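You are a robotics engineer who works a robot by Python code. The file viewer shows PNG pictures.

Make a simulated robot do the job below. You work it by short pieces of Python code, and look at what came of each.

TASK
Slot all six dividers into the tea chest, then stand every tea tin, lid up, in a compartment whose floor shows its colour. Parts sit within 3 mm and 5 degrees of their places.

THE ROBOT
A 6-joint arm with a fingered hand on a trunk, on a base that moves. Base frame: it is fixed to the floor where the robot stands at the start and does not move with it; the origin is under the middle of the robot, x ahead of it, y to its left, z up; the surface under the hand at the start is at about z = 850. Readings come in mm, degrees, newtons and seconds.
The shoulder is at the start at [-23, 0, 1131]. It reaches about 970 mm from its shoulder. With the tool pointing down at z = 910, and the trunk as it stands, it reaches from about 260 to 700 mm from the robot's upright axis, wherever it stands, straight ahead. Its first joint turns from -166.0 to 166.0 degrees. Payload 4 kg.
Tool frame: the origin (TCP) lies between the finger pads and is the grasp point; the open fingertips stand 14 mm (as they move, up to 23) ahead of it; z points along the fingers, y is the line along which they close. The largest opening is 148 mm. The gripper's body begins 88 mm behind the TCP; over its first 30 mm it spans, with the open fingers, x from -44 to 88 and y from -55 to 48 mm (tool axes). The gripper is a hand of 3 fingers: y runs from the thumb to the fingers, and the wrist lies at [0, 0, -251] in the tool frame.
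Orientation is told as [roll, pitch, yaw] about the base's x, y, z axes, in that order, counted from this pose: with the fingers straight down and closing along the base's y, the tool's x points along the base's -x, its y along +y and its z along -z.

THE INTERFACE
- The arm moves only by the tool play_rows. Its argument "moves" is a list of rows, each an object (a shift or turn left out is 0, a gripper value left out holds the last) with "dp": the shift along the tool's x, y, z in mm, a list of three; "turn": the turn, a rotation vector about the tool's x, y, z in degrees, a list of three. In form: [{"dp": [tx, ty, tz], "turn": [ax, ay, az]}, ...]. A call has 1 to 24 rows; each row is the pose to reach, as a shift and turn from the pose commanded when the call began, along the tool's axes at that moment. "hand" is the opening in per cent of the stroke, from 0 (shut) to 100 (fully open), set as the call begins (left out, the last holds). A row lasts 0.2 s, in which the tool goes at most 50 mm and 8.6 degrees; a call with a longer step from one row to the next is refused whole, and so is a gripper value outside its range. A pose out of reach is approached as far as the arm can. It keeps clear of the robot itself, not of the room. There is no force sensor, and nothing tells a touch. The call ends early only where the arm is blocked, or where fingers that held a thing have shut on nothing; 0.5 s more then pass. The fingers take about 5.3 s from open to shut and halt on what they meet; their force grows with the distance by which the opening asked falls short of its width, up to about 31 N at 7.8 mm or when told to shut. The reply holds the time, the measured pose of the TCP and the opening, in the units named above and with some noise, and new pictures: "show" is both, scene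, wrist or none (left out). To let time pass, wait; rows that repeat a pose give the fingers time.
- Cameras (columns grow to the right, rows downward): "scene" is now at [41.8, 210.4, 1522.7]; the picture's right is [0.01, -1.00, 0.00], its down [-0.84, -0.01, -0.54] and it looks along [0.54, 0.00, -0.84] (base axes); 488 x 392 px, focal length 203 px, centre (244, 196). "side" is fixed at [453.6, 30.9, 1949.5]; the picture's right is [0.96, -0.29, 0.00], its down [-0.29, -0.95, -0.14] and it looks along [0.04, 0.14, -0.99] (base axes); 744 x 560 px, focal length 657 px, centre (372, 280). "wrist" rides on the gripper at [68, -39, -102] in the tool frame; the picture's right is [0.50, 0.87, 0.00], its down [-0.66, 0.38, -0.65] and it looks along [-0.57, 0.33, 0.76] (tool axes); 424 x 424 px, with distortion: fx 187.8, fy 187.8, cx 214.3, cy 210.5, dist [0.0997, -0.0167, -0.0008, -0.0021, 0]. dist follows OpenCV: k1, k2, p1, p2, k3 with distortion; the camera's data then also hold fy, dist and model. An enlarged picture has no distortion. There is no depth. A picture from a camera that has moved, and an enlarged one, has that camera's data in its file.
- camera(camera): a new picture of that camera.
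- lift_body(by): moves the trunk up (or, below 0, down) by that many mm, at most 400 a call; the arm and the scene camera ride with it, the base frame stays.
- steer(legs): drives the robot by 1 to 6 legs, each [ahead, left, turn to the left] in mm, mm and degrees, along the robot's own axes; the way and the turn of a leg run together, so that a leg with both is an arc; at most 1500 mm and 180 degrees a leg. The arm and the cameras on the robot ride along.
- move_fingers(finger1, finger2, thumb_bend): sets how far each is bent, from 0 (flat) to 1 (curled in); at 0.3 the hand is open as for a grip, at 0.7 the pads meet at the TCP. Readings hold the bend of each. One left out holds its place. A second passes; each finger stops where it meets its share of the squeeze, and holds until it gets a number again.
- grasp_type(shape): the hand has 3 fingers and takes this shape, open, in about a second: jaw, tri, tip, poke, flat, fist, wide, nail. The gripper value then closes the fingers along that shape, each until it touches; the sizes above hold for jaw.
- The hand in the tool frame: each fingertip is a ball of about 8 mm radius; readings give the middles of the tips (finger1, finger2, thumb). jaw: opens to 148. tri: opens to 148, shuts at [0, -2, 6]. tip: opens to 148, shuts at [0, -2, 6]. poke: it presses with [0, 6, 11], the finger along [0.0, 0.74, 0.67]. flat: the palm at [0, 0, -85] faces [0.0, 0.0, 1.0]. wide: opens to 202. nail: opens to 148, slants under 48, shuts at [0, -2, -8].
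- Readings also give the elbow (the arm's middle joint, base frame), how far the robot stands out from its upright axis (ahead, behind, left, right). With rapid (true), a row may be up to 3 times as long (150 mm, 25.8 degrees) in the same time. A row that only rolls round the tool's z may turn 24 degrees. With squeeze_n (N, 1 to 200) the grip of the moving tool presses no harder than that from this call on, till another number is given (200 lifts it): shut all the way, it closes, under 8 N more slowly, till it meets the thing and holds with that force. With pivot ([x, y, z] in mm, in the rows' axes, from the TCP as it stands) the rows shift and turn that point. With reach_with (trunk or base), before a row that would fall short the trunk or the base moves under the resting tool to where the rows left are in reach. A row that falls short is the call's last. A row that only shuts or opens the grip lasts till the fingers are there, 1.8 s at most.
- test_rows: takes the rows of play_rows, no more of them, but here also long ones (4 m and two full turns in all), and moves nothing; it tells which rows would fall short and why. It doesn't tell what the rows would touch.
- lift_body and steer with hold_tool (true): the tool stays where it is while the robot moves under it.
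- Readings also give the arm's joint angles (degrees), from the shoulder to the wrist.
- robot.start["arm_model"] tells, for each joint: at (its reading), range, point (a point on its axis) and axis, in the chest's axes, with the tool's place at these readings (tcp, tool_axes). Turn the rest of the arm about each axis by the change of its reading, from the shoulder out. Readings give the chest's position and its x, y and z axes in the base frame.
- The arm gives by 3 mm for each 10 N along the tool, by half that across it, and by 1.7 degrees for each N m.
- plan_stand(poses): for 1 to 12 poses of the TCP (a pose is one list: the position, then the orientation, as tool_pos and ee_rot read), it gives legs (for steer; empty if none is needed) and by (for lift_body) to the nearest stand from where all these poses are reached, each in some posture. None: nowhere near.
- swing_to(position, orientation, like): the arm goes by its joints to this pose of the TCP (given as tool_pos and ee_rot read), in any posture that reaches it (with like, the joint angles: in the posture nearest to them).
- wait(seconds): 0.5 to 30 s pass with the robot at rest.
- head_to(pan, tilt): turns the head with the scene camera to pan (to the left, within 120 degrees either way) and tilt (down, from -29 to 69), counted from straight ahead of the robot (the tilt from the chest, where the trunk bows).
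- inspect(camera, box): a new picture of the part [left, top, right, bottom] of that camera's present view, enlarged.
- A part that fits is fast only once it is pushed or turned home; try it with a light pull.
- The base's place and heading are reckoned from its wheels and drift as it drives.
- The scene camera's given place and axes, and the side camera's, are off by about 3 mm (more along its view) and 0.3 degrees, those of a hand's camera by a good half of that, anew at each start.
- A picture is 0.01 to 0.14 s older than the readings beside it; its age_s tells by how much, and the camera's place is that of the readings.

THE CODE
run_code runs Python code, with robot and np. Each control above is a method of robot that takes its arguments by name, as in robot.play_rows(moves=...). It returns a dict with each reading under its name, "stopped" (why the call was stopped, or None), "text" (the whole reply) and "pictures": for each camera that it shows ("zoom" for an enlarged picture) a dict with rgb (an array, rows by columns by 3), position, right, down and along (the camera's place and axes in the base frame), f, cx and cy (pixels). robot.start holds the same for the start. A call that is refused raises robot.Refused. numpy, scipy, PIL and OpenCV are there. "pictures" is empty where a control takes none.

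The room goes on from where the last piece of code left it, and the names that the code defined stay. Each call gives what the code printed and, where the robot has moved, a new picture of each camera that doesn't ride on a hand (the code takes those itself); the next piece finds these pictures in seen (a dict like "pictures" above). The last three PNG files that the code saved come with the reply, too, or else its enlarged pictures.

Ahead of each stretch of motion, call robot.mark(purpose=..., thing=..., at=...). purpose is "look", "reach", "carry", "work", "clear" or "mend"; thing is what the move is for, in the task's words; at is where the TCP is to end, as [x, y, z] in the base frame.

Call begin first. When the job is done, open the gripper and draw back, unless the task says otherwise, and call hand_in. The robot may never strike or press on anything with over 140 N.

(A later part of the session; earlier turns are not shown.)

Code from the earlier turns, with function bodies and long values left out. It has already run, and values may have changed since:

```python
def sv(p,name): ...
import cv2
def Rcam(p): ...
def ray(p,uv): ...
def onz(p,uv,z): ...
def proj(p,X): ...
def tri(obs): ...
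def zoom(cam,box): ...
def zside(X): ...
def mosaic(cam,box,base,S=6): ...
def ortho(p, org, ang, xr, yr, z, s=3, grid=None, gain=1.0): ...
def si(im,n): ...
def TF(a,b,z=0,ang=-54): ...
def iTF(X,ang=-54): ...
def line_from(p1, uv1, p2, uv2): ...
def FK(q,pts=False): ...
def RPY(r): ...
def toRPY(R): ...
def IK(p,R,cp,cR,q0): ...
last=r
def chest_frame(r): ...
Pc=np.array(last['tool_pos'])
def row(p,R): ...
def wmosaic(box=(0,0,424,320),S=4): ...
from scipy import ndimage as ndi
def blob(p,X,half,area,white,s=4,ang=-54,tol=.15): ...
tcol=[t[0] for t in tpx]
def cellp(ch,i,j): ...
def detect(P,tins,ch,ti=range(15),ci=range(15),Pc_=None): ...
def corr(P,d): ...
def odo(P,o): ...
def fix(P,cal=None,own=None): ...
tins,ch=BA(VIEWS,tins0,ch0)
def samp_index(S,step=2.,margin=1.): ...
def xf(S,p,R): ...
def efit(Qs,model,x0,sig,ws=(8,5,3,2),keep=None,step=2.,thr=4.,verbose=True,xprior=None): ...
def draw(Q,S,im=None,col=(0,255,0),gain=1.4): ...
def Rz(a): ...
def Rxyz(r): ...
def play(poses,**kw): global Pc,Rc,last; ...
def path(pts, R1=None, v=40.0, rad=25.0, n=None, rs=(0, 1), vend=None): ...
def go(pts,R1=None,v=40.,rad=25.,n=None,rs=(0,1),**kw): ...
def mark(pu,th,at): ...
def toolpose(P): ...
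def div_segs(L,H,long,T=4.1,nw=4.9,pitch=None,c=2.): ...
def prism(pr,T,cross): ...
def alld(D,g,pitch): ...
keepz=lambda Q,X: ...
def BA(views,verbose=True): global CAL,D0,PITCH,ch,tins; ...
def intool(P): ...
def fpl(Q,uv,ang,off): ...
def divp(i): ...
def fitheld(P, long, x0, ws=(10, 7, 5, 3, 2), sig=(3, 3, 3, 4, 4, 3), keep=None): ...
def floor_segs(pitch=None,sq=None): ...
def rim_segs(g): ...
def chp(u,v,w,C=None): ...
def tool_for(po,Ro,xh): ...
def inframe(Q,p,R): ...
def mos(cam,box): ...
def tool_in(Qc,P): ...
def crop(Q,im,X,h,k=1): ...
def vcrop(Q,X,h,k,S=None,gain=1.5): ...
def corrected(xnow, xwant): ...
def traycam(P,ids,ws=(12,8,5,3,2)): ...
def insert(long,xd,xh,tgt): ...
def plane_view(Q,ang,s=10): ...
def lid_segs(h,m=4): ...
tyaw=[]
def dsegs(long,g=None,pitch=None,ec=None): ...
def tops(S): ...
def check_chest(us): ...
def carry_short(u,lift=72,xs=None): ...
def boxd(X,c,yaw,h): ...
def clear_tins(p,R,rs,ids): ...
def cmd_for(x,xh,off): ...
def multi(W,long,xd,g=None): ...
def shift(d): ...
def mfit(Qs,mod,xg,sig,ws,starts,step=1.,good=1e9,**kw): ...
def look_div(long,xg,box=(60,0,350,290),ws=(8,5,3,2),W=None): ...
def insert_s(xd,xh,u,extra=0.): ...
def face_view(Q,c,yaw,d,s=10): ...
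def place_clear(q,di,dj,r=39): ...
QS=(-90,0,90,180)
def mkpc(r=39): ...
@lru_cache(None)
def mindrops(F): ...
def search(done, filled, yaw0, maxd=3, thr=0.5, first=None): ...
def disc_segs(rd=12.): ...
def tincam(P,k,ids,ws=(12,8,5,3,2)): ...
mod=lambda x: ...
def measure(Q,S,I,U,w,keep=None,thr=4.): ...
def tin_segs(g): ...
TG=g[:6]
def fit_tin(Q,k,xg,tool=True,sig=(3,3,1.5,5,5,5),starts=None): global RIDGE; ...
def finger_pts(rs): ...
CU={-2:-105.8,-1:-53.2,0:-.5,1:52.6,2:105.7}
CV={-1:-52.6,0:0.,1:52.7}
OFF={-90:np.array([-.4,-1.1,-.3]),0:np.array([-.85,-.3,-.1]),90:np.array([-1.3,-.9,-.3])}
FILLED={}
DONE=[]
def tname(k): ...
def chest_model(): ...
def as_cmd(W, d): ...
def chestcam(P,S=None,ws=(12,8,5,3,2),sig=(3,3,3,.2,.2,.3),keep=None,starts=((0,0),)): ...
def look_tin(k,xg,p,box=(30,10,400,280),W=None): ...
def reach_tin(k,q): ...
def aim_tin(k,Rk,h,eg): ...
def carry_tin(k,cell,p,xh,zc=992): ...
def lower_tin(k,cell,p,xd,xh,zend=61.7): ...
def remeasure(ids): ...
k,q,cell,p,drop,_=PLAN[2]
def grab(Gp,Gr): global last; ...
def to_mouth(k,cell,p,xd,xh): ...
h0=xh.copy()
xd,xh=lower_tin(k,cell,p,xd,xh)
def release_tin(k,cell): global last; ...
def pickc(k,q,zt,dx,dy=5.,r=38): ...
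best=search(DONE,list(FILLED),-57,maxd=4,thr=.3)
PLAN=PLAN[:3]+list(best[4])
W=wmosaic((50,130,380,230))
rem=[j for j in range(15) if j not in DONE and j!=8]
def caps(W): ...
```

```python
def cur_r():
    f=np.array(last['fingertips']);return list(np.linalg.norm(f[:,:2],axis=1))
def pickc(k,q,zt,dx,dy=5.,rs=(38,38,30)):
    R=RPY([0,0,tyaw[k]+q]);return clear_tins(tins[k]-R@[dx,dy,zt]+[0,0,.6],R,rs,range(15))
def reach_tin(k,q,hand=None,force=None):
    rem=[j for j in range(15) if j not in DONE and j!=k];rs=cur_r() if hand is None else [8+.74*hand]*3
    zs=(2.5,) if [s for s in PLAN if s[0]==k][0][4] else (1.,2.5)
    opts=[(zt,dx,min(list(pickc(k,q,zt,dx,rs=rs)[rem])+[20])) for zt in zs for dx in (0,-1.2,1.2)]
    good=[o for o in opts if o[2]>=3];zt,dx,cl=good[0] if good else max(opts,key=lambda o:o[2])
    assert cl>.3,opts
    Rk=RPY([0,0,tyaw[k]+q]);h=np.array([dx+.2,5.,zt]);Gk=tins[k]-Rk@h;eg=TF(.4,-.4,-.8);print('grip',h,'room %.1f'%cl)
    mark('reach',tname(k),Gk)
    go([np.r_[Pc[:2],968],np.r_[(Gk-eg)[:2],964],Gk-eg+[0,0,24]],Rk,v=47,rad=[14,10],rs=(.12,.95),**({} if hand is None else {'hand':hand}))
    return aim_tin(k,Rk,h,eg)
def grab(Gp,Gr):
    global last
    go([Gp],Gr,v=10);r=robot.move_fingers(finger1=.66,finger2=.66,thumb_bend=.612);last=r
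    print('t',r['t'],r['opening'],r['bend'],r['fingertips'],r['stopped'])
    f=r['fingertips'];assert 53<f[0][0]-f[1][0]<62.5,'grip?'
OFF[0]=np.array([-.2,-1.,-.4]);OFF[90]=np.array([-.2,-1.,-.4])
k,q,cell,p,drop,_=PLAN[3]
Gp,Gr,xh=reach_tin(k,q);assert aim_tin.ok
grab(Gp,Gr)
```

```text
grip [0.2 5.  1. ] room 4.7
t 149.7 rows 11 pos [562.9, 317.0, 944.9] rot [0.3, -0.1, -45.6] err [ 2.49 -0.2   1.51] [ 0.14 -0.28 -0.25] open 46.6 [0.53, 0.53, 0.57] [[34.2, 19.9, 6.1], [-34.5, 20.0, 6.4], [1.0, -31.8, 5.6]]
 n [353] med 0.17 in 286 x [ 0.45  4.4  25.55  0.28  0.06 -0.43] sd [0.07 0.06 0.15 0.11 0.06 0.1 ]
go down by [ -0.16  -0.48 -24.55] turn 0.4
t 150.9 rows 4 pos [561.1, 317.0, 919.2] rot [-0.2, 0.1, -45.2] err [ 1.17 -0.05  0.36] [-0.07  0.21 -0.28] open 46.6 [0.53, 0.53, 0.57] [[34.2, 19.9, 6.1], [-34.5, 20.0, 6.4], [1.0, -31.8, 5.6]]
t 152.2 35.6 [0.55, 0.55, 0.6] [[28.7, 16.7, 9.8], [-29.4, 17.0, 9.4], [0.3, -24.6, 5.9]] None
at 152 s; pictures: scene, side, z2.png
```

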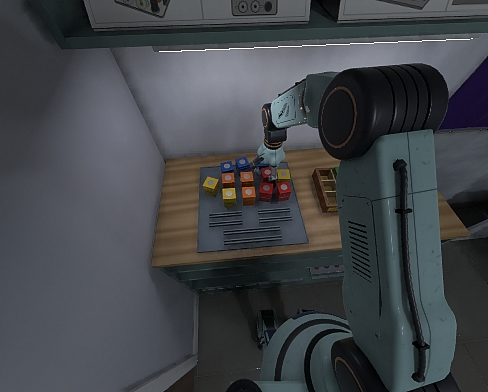

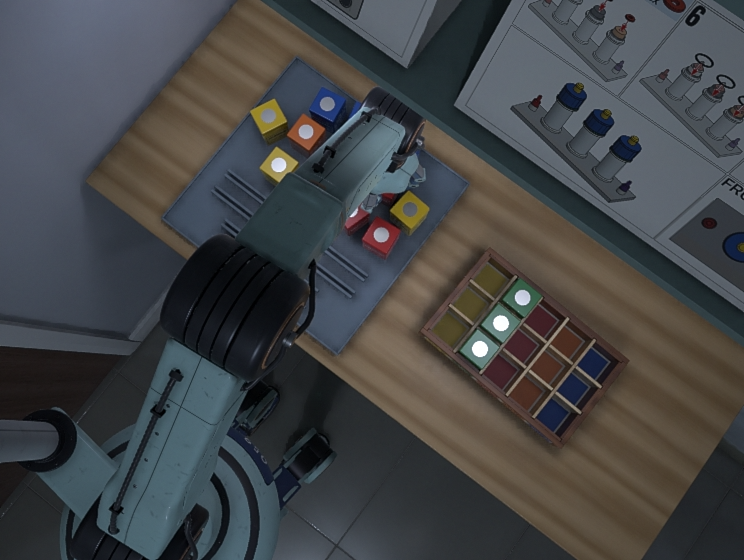

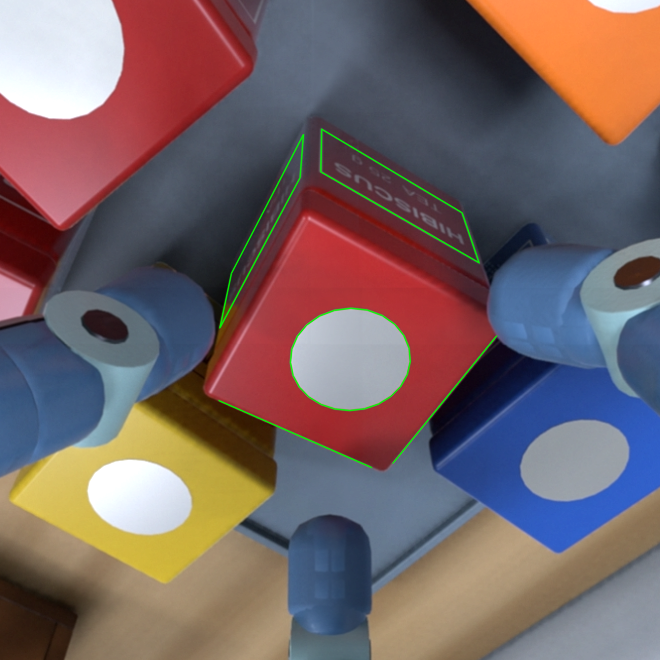

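```python
xh[1]=8;xh[3]=2
xd,xh=carry_tin(k,cell,p,xh,zc=994);print(look_tin.ok)
```

```text
t 156.1 rows 17 pos [658.4, -31.7, 990.1] rot [1.8, 0.1, 33.1] err [-0.42 -0.33 -0.87] [-0.22 -0.03  0.03] open 35.5 [0.55, 0.55, 0.61] [[28.7, 16.7, 9.8], [-29.4, 17.0, 9.4], [0.3, -24.6, 5.9]]
 n [327] med 0.10 in 301 x [ 0.15  5.52  1.96  0.58 -0.08  0.16] sd [0.06 0.05 0.09 0.07 0.07 0.07]
 n [1508] med 0.18 in 1338 x [ 0.98  0.31 -0.11  0.03 -0.03 -0.1 ] sd [0.01 0.03 0.04 0.03 0.02 0.01]
tool-cmd (chest) [-1.01 -1.23 -0.27] tin [  1.14 -52.77 131.07   1.22  -0.01  89.76] bottom [ -0.15 -52.75  70.78]
True
at 156 s; pictures: scene, side, z1.png
```

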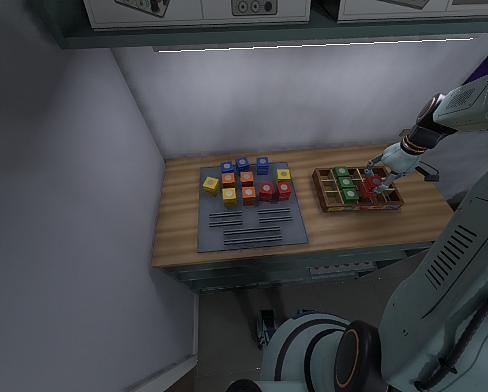

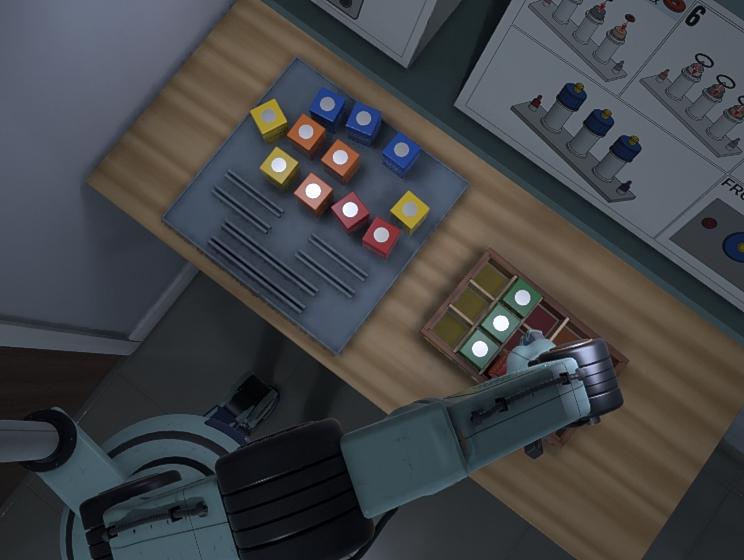

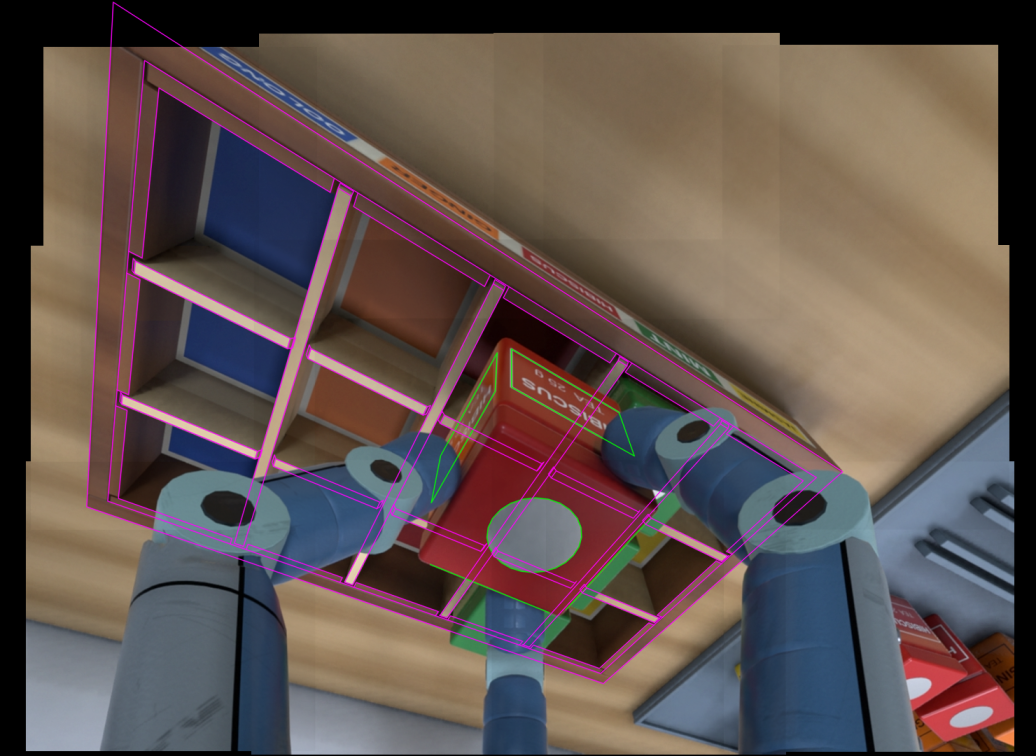

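```python
def release_tin(k,cell):
    global last
    mark('clear',tname(k),Pc+[0,0,35]);r=robot.move_fingers(finger1=.545,finger2=.545,thumb_bend=.585);last=r;FILLED[cell]=k;DONE.append(k)
    print('t',r['t'],r['opening'],r['bend'],r['fingertips'],r['stopped'])
    f=r['fingertips'];assert f[0][0]-f[1][0]>63 and f[2][1]<-27,'not open'
OFF[90]=np.array([-.9,-1.2,-.3])
xd,xh=lower_tin(k,cell,p,xd,xh);assert abs(xd[2]-62.1)<1.2
release_tin(k,cell)
k,q,cell,p,drop,_=PLAN[4]
Gp,Gr,xh=reach_tin(k,q);print(aim_tin.ok)
```

```text
t 158.6 rows 11 pos [658.5, -30.1, 922.0] rot [0.8, 0.1, 33.0] err [ 0.32 -0.03  0.27] [-0.18 -0.02 -0.28] open 35.5 [0.55, 0.55, 0.61] [[28.7, 16.7, 9.8], [-29.4, 17.0, 9.4], [0.3, -24.6, 5.9]]
 n [180] med 0.24 in 168 x [ 0.04  5.79  1.89 -0.16  0.04 -0.17] sd [0.08 0.07 0.13 0.2  0.2  0.19]
 n [842] med 0.19 in 770 x [-0.47 -0.67  0.22  0.03 -0.04 -0.02] sd [0.02 0.04 0.04 0.03 0.02 0.02]
tool-cmd (chest) [-0.37 -0.49 -0.49] tin [  0.11 -51.75  61.59   1.11   0.15  90.06] bottom [ -1.06 -51.91   1.3 ]
t 159.8 45.9 [0.52, 0.52, 0.58] [[35.1, 19.9, 8.4], [-34.2, 19.5, 7.8], [-0.1, -30.0, 6.7]] None
Traceback (most recent call last):
  File "code76", line 10, in <module>
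    Gp,Gr,xh=reach_tin(k,q);print(aim_tin.ok)
             ~~~~~~~~~^^^^^
  File "code74", line 10, in reach_tin
    assert cl>.3,opts
           ^^^^^
AssertionError: [(1.0, 0, np.float64(-1.7674761871971985)), (1.0, -1.2, np.float64(-2.6346081016318115)), (1.0, 1.2, np.float64(-0.8319316690923113)), (2.5, 0, np.float64(-0.9261460223404923)), (2.5, -1.2, np.float64(-1.9648325187564675)), (2.5, 1.2, np.float64(0.12027287121979668))]
at 160 s; pictures: scene, side, z1.png
```

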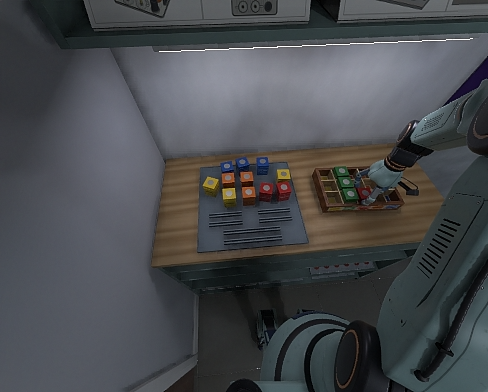

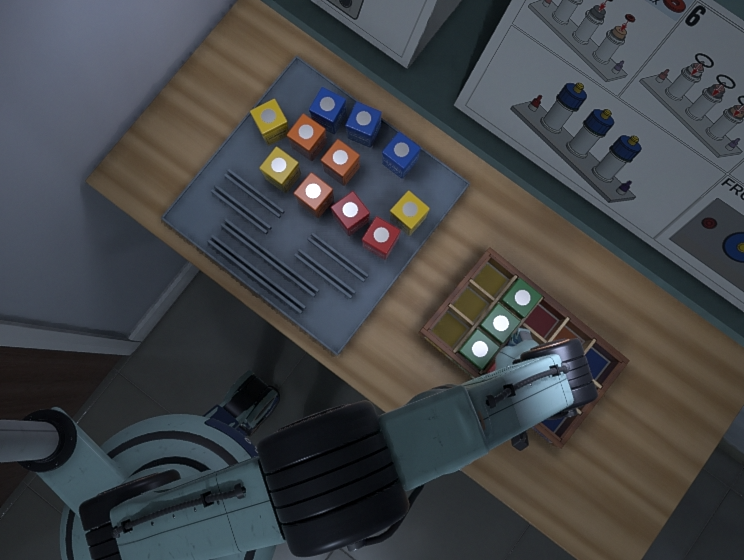

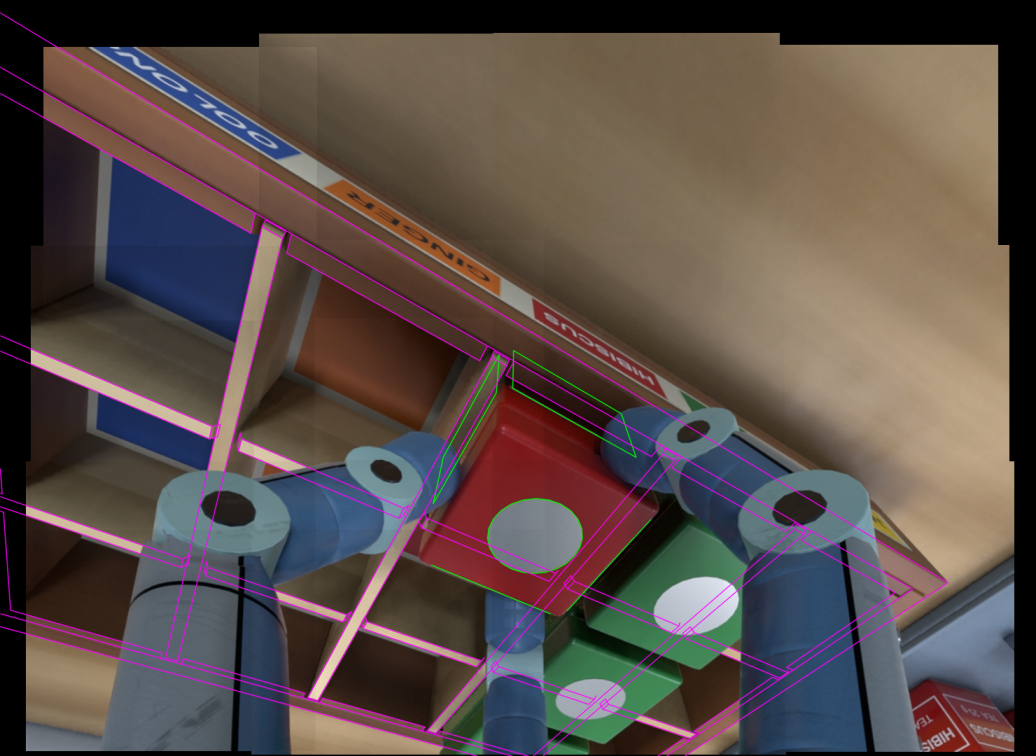

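```python
PLAN=PLAN[:4]+[(14,90,(0,1),90,False,0),(13,90,(0,0),90,True,0),(12,90,(1,-1),90,False,0),(7,90,(1,1),90,False,0)]+PLAN[8:]
def reach_tin(k,q):
    rem=[j for j in range(15) if j not in DONE and j!=k]
    zs=(2.5,) if [s for s in PLAN if s[0]==k][0][4] else (1.,2.5)
    opts=[(zt,dx,min(list(pickc(k,q,zt,dx)[rem])+[20])) for zt in zs for dx in (0,-1.3,1.3)]
    good=[o for o in opts if o[2]>=3];zt,dx,cl=good[0] if good else max(opts,key=lambda o:o[2])
    assert cl>.3,opts
    Rk=RPY([0,0,tyaw[k]+q]);h=np.array([dx+.2,5.,zt]);Gk=tins[k]-Rk@h;eg=TF(.4,-.4,-.5);print('grip',h,'room %.1f'%cl)
    mark('reach',tname(k),Gk)
    go([np.r_[Pc[:2],968],np.r_[(Gk-eg)[:2],964],Gk-eg+[0,0,24]],Rk,v=47,rad=[14,10],rs=(.12,.95))
    print('room with the fingers as read %.1f'%min(list(pickc(k,q,zt,dx,rs=cur_r())[rem])+[20]))
    a=aim_tin(k,Rk,h,eg);a[2][:]=[.1,5.6,zt+.6,.7,0,0];return a
k,q,cell,p,drop,_=PLAN[4]
Gp,Gr,xh=reach_tin(k,q);print(aim_tin.ok)
```

```text
grip [-1.1  5.   2.5] room 0.7
t 162.4 rows 11 pos [534.0, 232.0, 944.0] rot [-0.3, 0.1, 41.7] err [ 0.75 -0.83 -0.59] [-0.29 -0.13 -0.23] open 44.1 [0.54, 0.54, 0.58] [[31.8, 19.0, 6.5], [-33.1, 19.7, 5.0], [-0.1, -30.0, 6.7]]
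room with the fingers as read 0.6
 n [387] med 0.12 in 331 x [-0.8   5.08 25.93 -0.18 -0.06 -0.45] sd [0.07 0.05 0.13 0.05 0.08 0.07]
go down by [  0.02  -0.29 -23.43] turn 0.5
True
at 162 s; pictures: scene, side, z2.png
```

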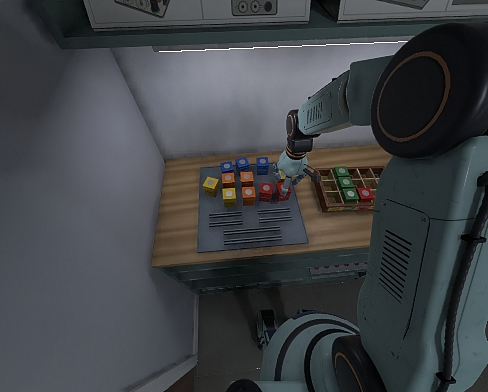

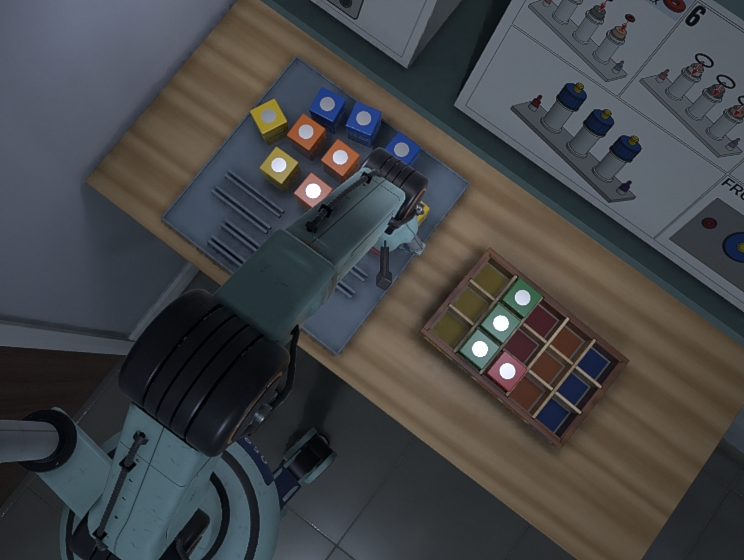

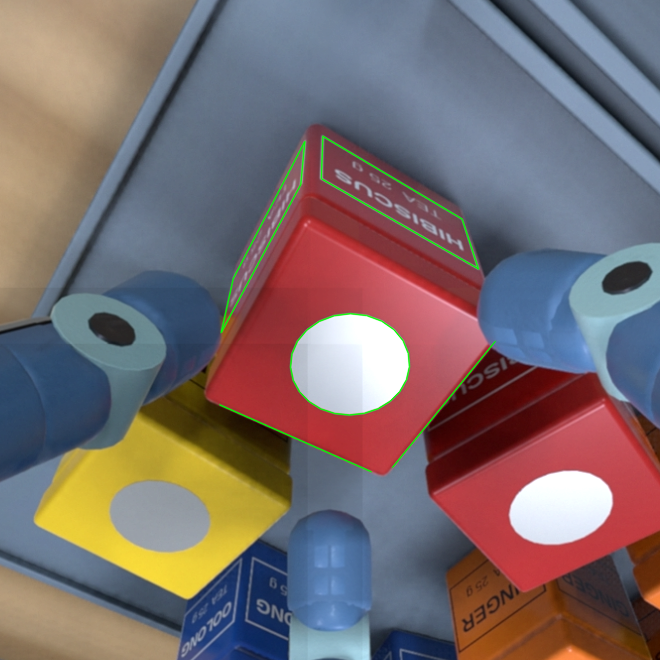

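```python
def grab_check(k,Gp,Gr,xh):
    grab(Gp,Gr);Q=intool(wmosaic((115,70,315,270)));xt,S=fit_tin(Q,k,xh);si(vcrop(Q,[0,0,15],330,1.,S),'z2.png')
    assert efit.score>170 and abs(xt[:3]-xh[:3]).max()<4 and abs(xt[3:]).max()<5,'tin sits badly'
    return xt
xh=grab_check(k,Gp,Gr,xh)
xd,xh=carry_tin(k,cell,p,xh,zc=995);print(look_tin.ok)
```

```text
t 163.5 rows 4 pos [534.2, 232.9, 920.6] rot [-0.3, 0.1, 42.2] err [ 1.17  0.26 -0.56] [-0.29 -0.13 -0.18] open 44.1 [0.54, 0.54, 0.58] [[31.8, 19.0, 6.5], [-33.1, 19.7, 5.0], [-0.1, -30.0, 6.7]]
t 164.8 35.1 [0.55, 0.55, 0.61] [[28.6, 17.4, 10.1], [-29.8, 17.5, 9.6], [0.1, -24.0, 5.1]] None
 n [325] med 0.11 in 283 x [-0.08  5.64  3.15  0.67 -0.11 -0.28] sd [0.07 0.05 0.12 0.07 0.07 0.08]
t 167.4 rows 11 pos [746.8, 25.3, 993.0] rot [0.6, 0.2, 32.7] err [ 0.72 -2.13 -0.24] [-0.11  0.04 -0.09] open 35.0 [0.55, 0.55, 0.61] [[28.6, 17.4, 10.1], [-30.1, 18.2, 9.9], [0.7, -24.0, 4.6]]
 n [333] med 0.13 in 316 x [-0.26  6.25  3.83  2.27  0.67 -0.55] sd [0.06 0.05 0.1  0.07 0.07 0.07]
 n [1332] med 0.24 in 1208 x [-0.78  0.3  -0.02 -0.12  0.05  0.03] sd [0.01 0.02 0.03 0.03 0.02 0.01]
tool-cmd (chest) [-0.22 -1.79 -0.16] tin [ -0.44  52.32 131.46  -1.56   0.75  90.11] bottom [ 1.21 51.54 71.19]
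True
at 167 s; pictures: scene, side, z2.png, z1.png
```

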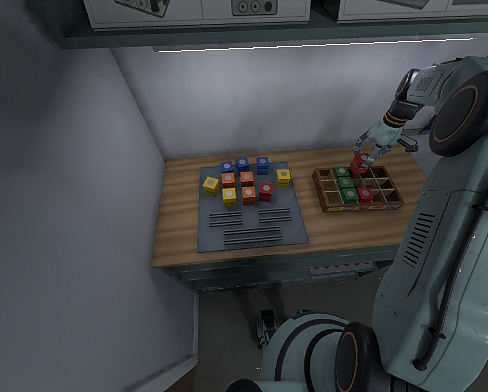

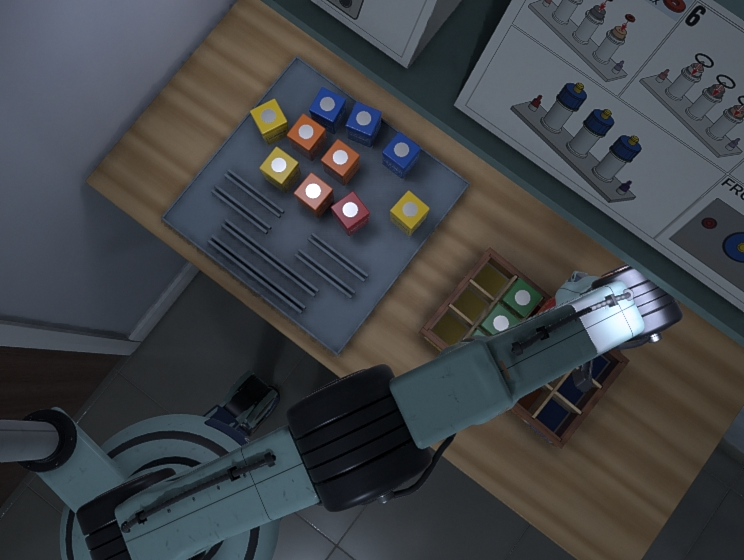

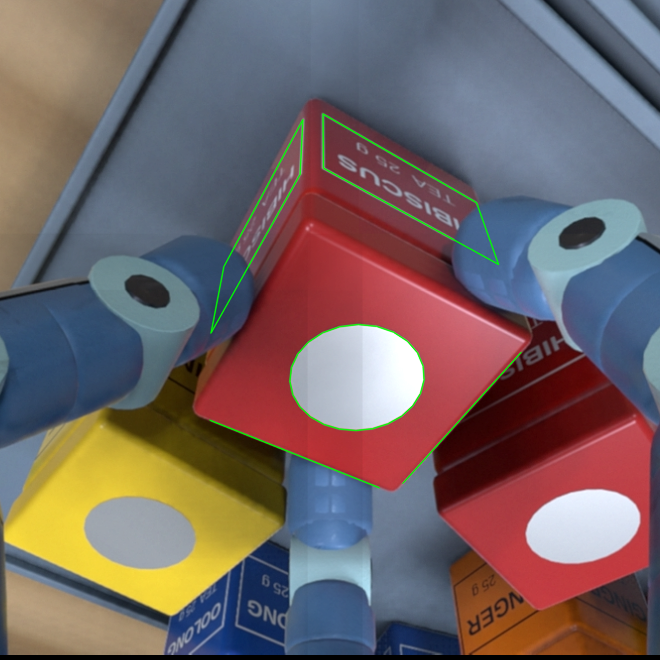

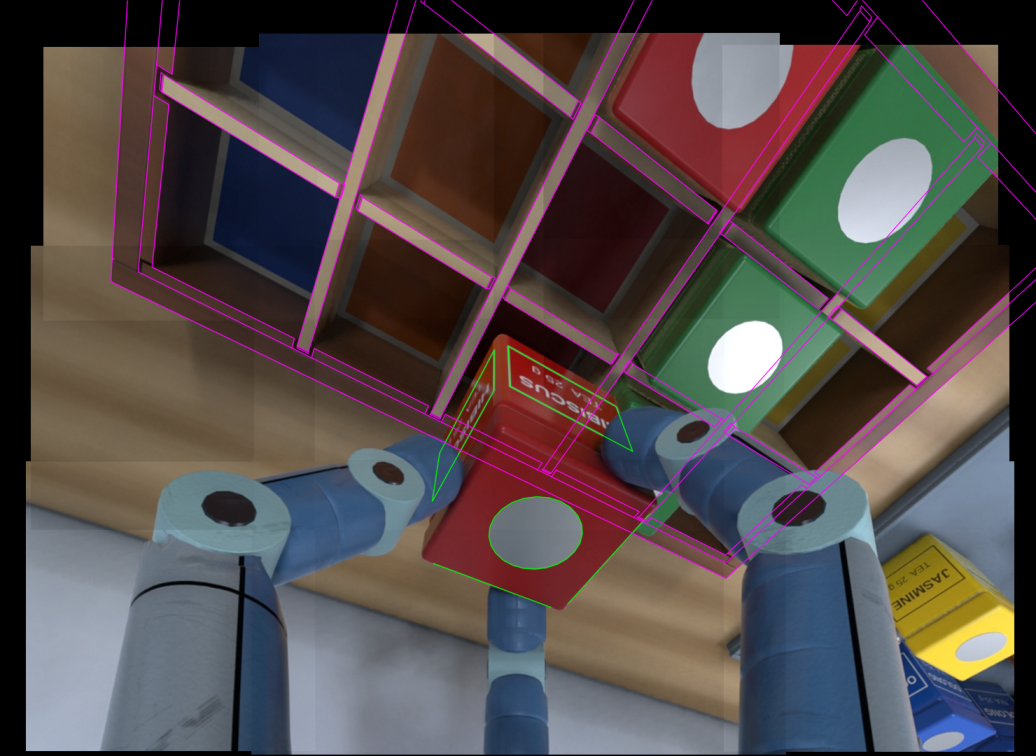

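```python
h0=xh.copy();xd,xh=to_mouth(k,cell,p,xd,xh)
assert look_tin.ok and abs(xh[1]-h0[1])<.5 and abs(xh[3]-h0[3])<.7
xd,xh=lower_tin(k,cell,p,xd,xh);assert abs(xd[2]-62.1)<1.2
release_tin(k,cell)
k,q,cell,p,drop,_=PLAN[5]
Gp,Gr,xh=reach_tin(k,q);print(aim_tin.ok)
```

```text
t 168.7 rows 5 pos [746.8, 26.9, 969.3] rot [2.3, -0.7, 32.7] err [ 0.43 -0.66  0.69] [ 0.09 -0.03  0.04] open 35.0 [0.55, 0.55, 0.61] [[28.6, 17.4, 10.1], [-30.1, 18.2, 9.9], [0.7, -24.0, 4.6]]
 n [333] med 0.12 in 325 x [-0.24  6.24  3.77  2.27  0.67 -0.58] sd [0.06 0.05 0.09 0.07 0.07 0.07]
 n [1141] med 0.25 in 963 x [-0.15 -0.33 -0.32 -0.18 -0.09  0.02] sd [0.01 0.02 0.04 0.04 0.02 0.01]
tool-cmd (chest) [-0.56 -1.23  0.19] tin [ -0.82  53.23 107.43   0.03  -0.22  90.11] bottom [-0.85 53.46 47.13]
t 170.6 rows 8 pos [747.7, 27.0, 923.2] rot [2.3, -0.7, 32.7] err [ 1.57 -0.09  0.32] [ 0.22 -0.17  0.14] open 35.0 [0.55, 0.55, 0.61] [[28.6, 17.4, 10.1], [-30.1, 18.2, 9.9], [0.7, -24.0, 4.6]]
 n [232] med 0.32 in 181 x [-0.16  6.14  3.24  1.81  0.86 -1.07] sd [0.09 0.07 0.15 0.18 0.19 0.22]
 n [751] med 0.19 in 605 x [ 0.03 -0.81 -0.03 -0.25 -0.04  0.1 ] sd [0.01 0.02 0.03 0.04 0.02 0.01]
tool-cmd (chest) [-0.79 -0.68 -0.04] tin [-0.66 53.24 62.    0.49 -0.05 90.62] bottom [-1.17 53.29  1.7 ]
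t 171.9 46.2 [0.52, 0.53, 0.57] [[35.5, 20.2, 7.6], [-34.5, 19.0, 7.3], [0.6, -29.1, 5.9]] None
grip [0.2 5.  2.5] room 7.1
t 175.0 rows 13 pos [497.1, 285.4, 943.9] rot [0.2, -0.1, 20.1] err [ 0.12 -1.02 -0.69] [ 0.22 -0.03 -0.04] open 43.9 [0.54, 0.54, 0.58] [[32.6, 18.0, 5.6], [-33.0, 18.5, 5.3], [0.6, -29.1, 5.9]]
room with the fingers as read 7.4
 n [402] med 0.15 in 362 x [ 0.11  5.28 26.03  0.14  0.08 -0.31] sd [0.06 0.04 0.12 0.05 0.05 0.07]
go down by [ -0.29   0.21 -23.52] turn 0.3
True
at 175 s; pictures: scene, side, z1.png, z2.png
```

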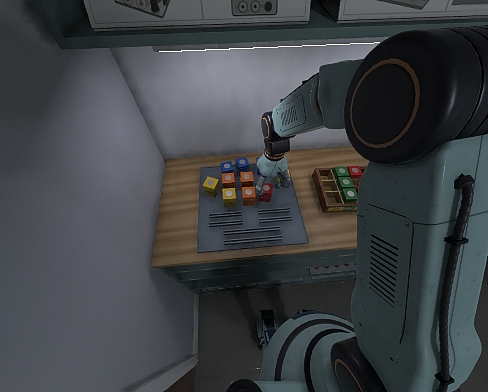

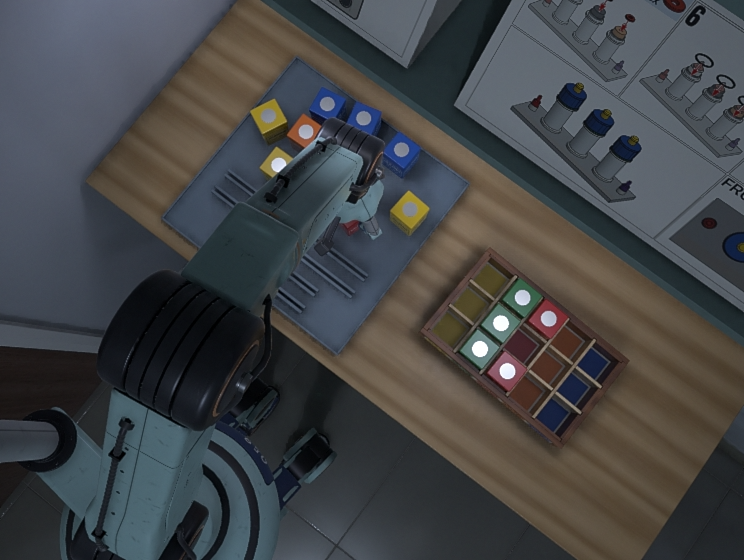

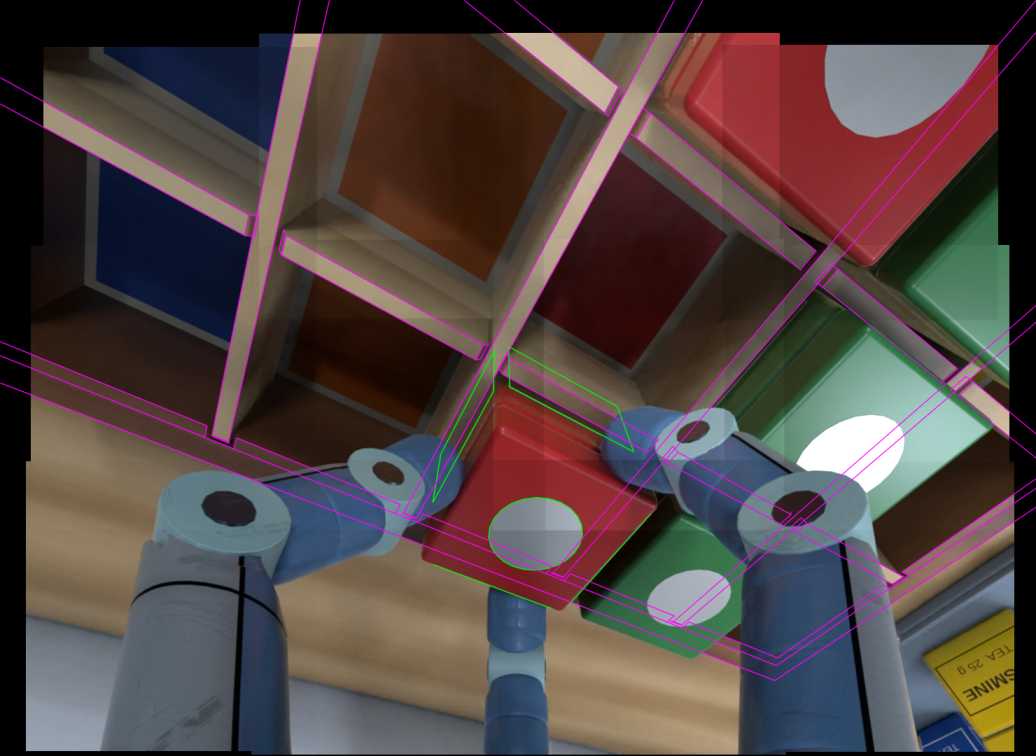

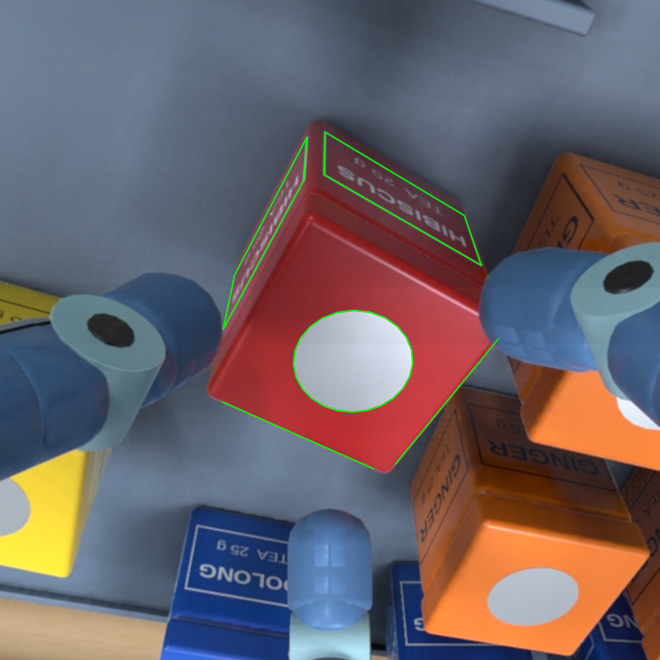

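```python
def bring(k,cell,p,drop,Gp,Gr,xh):
    h0=grab_check(k,Gp,Gr,xh);g=h0.copy()
    if h0[2]>2.5: g+=[0,.4,.5,1,0,0]
    xd,xh=carry_tin(k,cell,p,g,zc=995);assert look_tin.ok,'look'
    if abs(xh[1]-h0[1])>1.5 or abs(xh[3:5]-g[3:5]).max()>1.5:
        h0=xh.copy();xd,xh=to_mouth(k,cell,p,xd,xh)
        assert look_tin.ok and abs(xh[1]-h0[1])<.5 and abs(xh[3]-h0[3])<.7,'creeping'
    ze=82.6-xh[2] if drop else 61.7
    xd,xh=lower_tin(k,cell,p,xd,xh,zend=ze);assert abs(xd[2]-ze-.3)<1.3 and last['tool_pos'][2]-Pc[2]<2.5,'not down'
    return xd,xh
xd,xh=bring(k,cell,p,drop,Gp,Gr,xh)
z=zoom('scene',[320,140,401,205]);si(cv2.resize((z['rgb']*1.7).clip(0,255).astype(np.uint8),None,fx=2,fy=2,interpolation=cv2.INTER_CUBIC),'z2.png')
```

```text
t 176.3 rows 4 pos [498.5, 286.5, 921.3] rot [0.2, -0.1, 20.1] err [ 1.52 -0.28  0.23] [ 0.22 -0.02 -0.35] open 43.9 [0.54, 0.54, 0.58] [[32.6, 18.0, 5.6], [-33.0, 18.5, 5.3], [0.6, -29.1, 5.9]]
t 177.4 35.9 [0.55, 0.55, 0.61] [[29.4, 17.4, 8.2], [-28.5, 17.1, 8.8], [0.1, -23.5, 5.7]] None
 n [331] med 0.13 in 279 x [ 0.42  5.65  3.49  1.18  0.08 -0.35] sd [0.07 0.05 0.11 0.07 0.07 0.08]
t 180.4 rows 13 pos [702.4, -4.4, 993.3] rot [2.2, 0.1, 32.3] err [-0.2  -2.89 -0.62] [-0.07  0.15 -0.41] open 35.9 [0.55, 0.55, 0.61] [[30.1, 17.0, 10.8], [-29.0, 16.7, 9.9], [0.1, -23.5, 5.7]]
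 n [340] med 0.11 in 328 x [ 0.32  6.23  4.46  2.77  0.46 -0.36] sd [0.06 0.04 0.09 0.06 0.07 0.07]
 n [1478] med 0.25 in 1294 x [-1.27  0.58  0.78 -0.01  0.04 -0.06] sd [0.01 0.02 0.03 0.03 0.02 0.01]
tool-cmd (chest) [ 0.26 -1.79 -1.07] tin [  0.46  -0.45 130.78  -0.5    0.5   89.59] bottom [ 0.98 -0.98 70.49]
t 182.5 rows 9 pos [703.4, 0.1, 940.6] rot [2.6, -0.4, 32.8] err [ 0.91  0.74 -0.65] [-0.05  0.08 -0.26] open 35.9 [0.55, 0.55, 0.61] [[30.1, 17.0, 10.8], [-29.0, 16.7, 9.9], [0.1, -23.5, 5.7]]
 n [245] med 0.20 in 217 x [ 0.64  6.08  3.83  2.46  0.23 -0.59] sd [0.07 0.05 0.12 0.14 0.16 0.15]
 n [1004] med 0.25 in 891 x [ 0.18 -0.69  0.16  0.   -0.01  0.06] sd [0.01 0.02 0.03 0.03 0.02 0.01]
tool-cmd (chest) [-1.07 -0.51 -0.46] tin [-1.52  0.87 79.39  0.24 -0.28 90.31] bottom [-1.77  1.16 19.09]
at 183 s; pictures: scene, side, z1.png, z2.png
```

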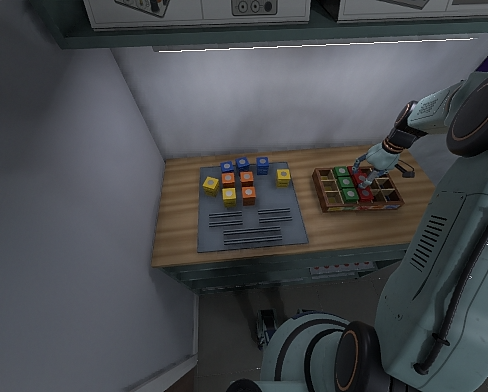

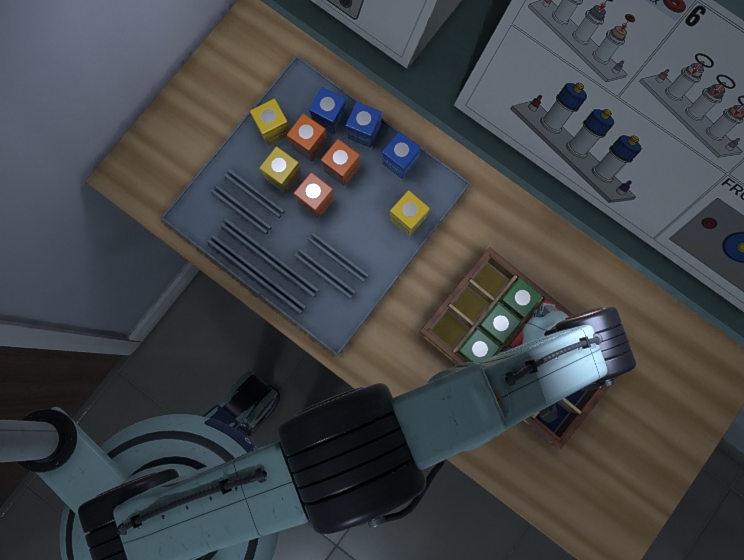

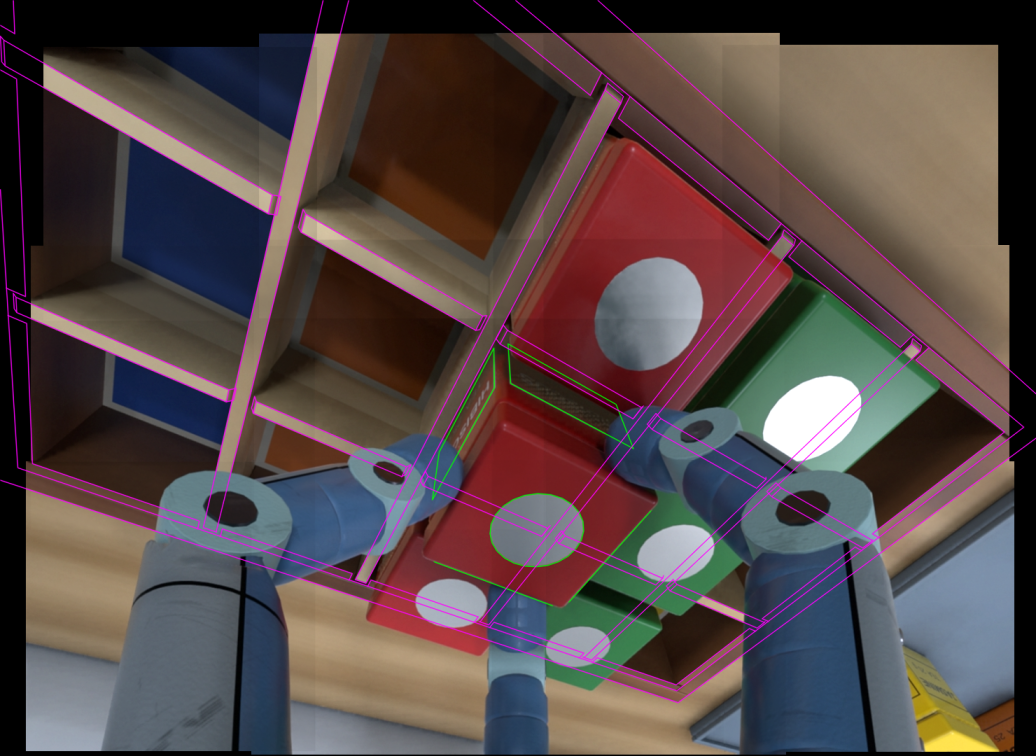

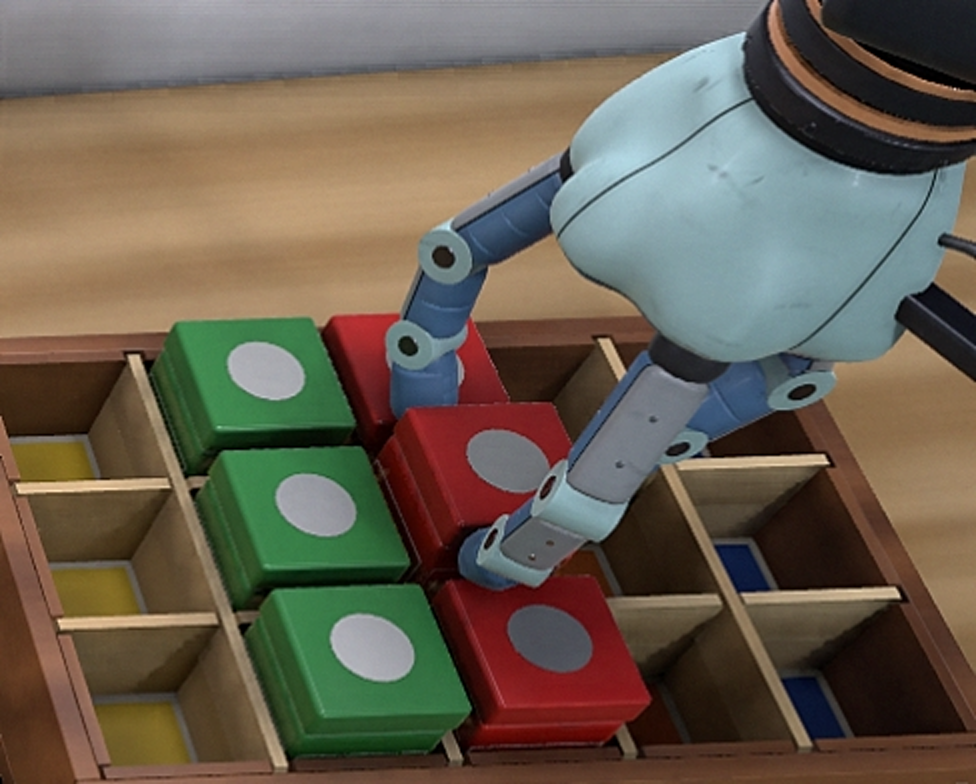

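```python
def lower_tin(k,cell,p,xd,xh,zend=61.7):
    xd=xd.copy();xd[:3]-=.45*(look_tin.off-OFF[p])
    w=np.array([CU[cell[0]],CV[cell[1]],0,0,0,p],float);w=xd+(w-xd)*.9;ps=[]
    zs=([xd[2]-3,xd[2]-11,112] if xd[2]>120 else [])+[min(xd[2]-1.5,106),102.5,98]+list(98+(zend-98)*np.array([.22,.5,.75,.93,1.] if zend<70 else [.4,.8,1.]))
    for z in zs: w[2]=z;ps.append(corrected(xd,w))
    play(ps);return look_tin(k,xh,p)
def settled(cell):
    W=wmosaic((115,70,315,270));Q=dict(look_tin.Q);Q.pop('sm',None)
    for n in ('rgb','cx','cy'): Q[n]=W[n]
    D=disc_segs(TG[0]);x=efit([Q],lambda x:xf(D,x,np.eye(3)),[CU[cell[0]],CV[cell[1]],62.1],np.array([5,5,5.]),ws=(20,10,5,3,2),step=.5,thr=8)
    si(vcrop(Q,x,280,1.,xf(D,x,np.eye(3))),'z3.png');return efit.score>100 and abs(x[2]-62.1)<2
OFF[90]=np.array([-.6,-1.1,-.3])
release_tin(k,cell);assert settled(cell)
k,q,cell,p,drop,_=PLAN[6]
Gp,Gr,xh=reach_tin(k,q);print(aim_tin.ok)
```

```text
t 183.8 43.7 [0.54, 0.52, 0.58] [[32.0, 18.5, 7.2], [-34.6, 21.3, 7.2], [-0.6, -30.0, 6.2]] None
 n [144] med 0.05 in 144 x [-1.81  1.09 61.54] sd [0.08 0.11 0.19]
grip [-1.1  5.   2.5] room 1.3
t 187.1 rows 14 pos [450.5, 333.3, 945.4] rot [0.0, 0.1, 34.4] err [1.71 0.1  0.81] [-0.06  0.08 -0.19] open 43.7 [0.54, 0.54, 0.58] [[33.9, 19.4, 6.3], [-33.4, 19.0, 6.7], [-0.6, -30.0, 6.2]]
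room with the fingers as read 1.1
 n [344] med 0.22 in 313 x [-0.92  4.66 26.6  -0.07 -0.36 -0.23] sd [0.07 0.05 0.13 0.07 0.08 0.09]
go down by [  0.37  -0.3  -24.1 ] turn 0.2
True
at 187 s; pictures: scene, side, z3.png, z2.png
```

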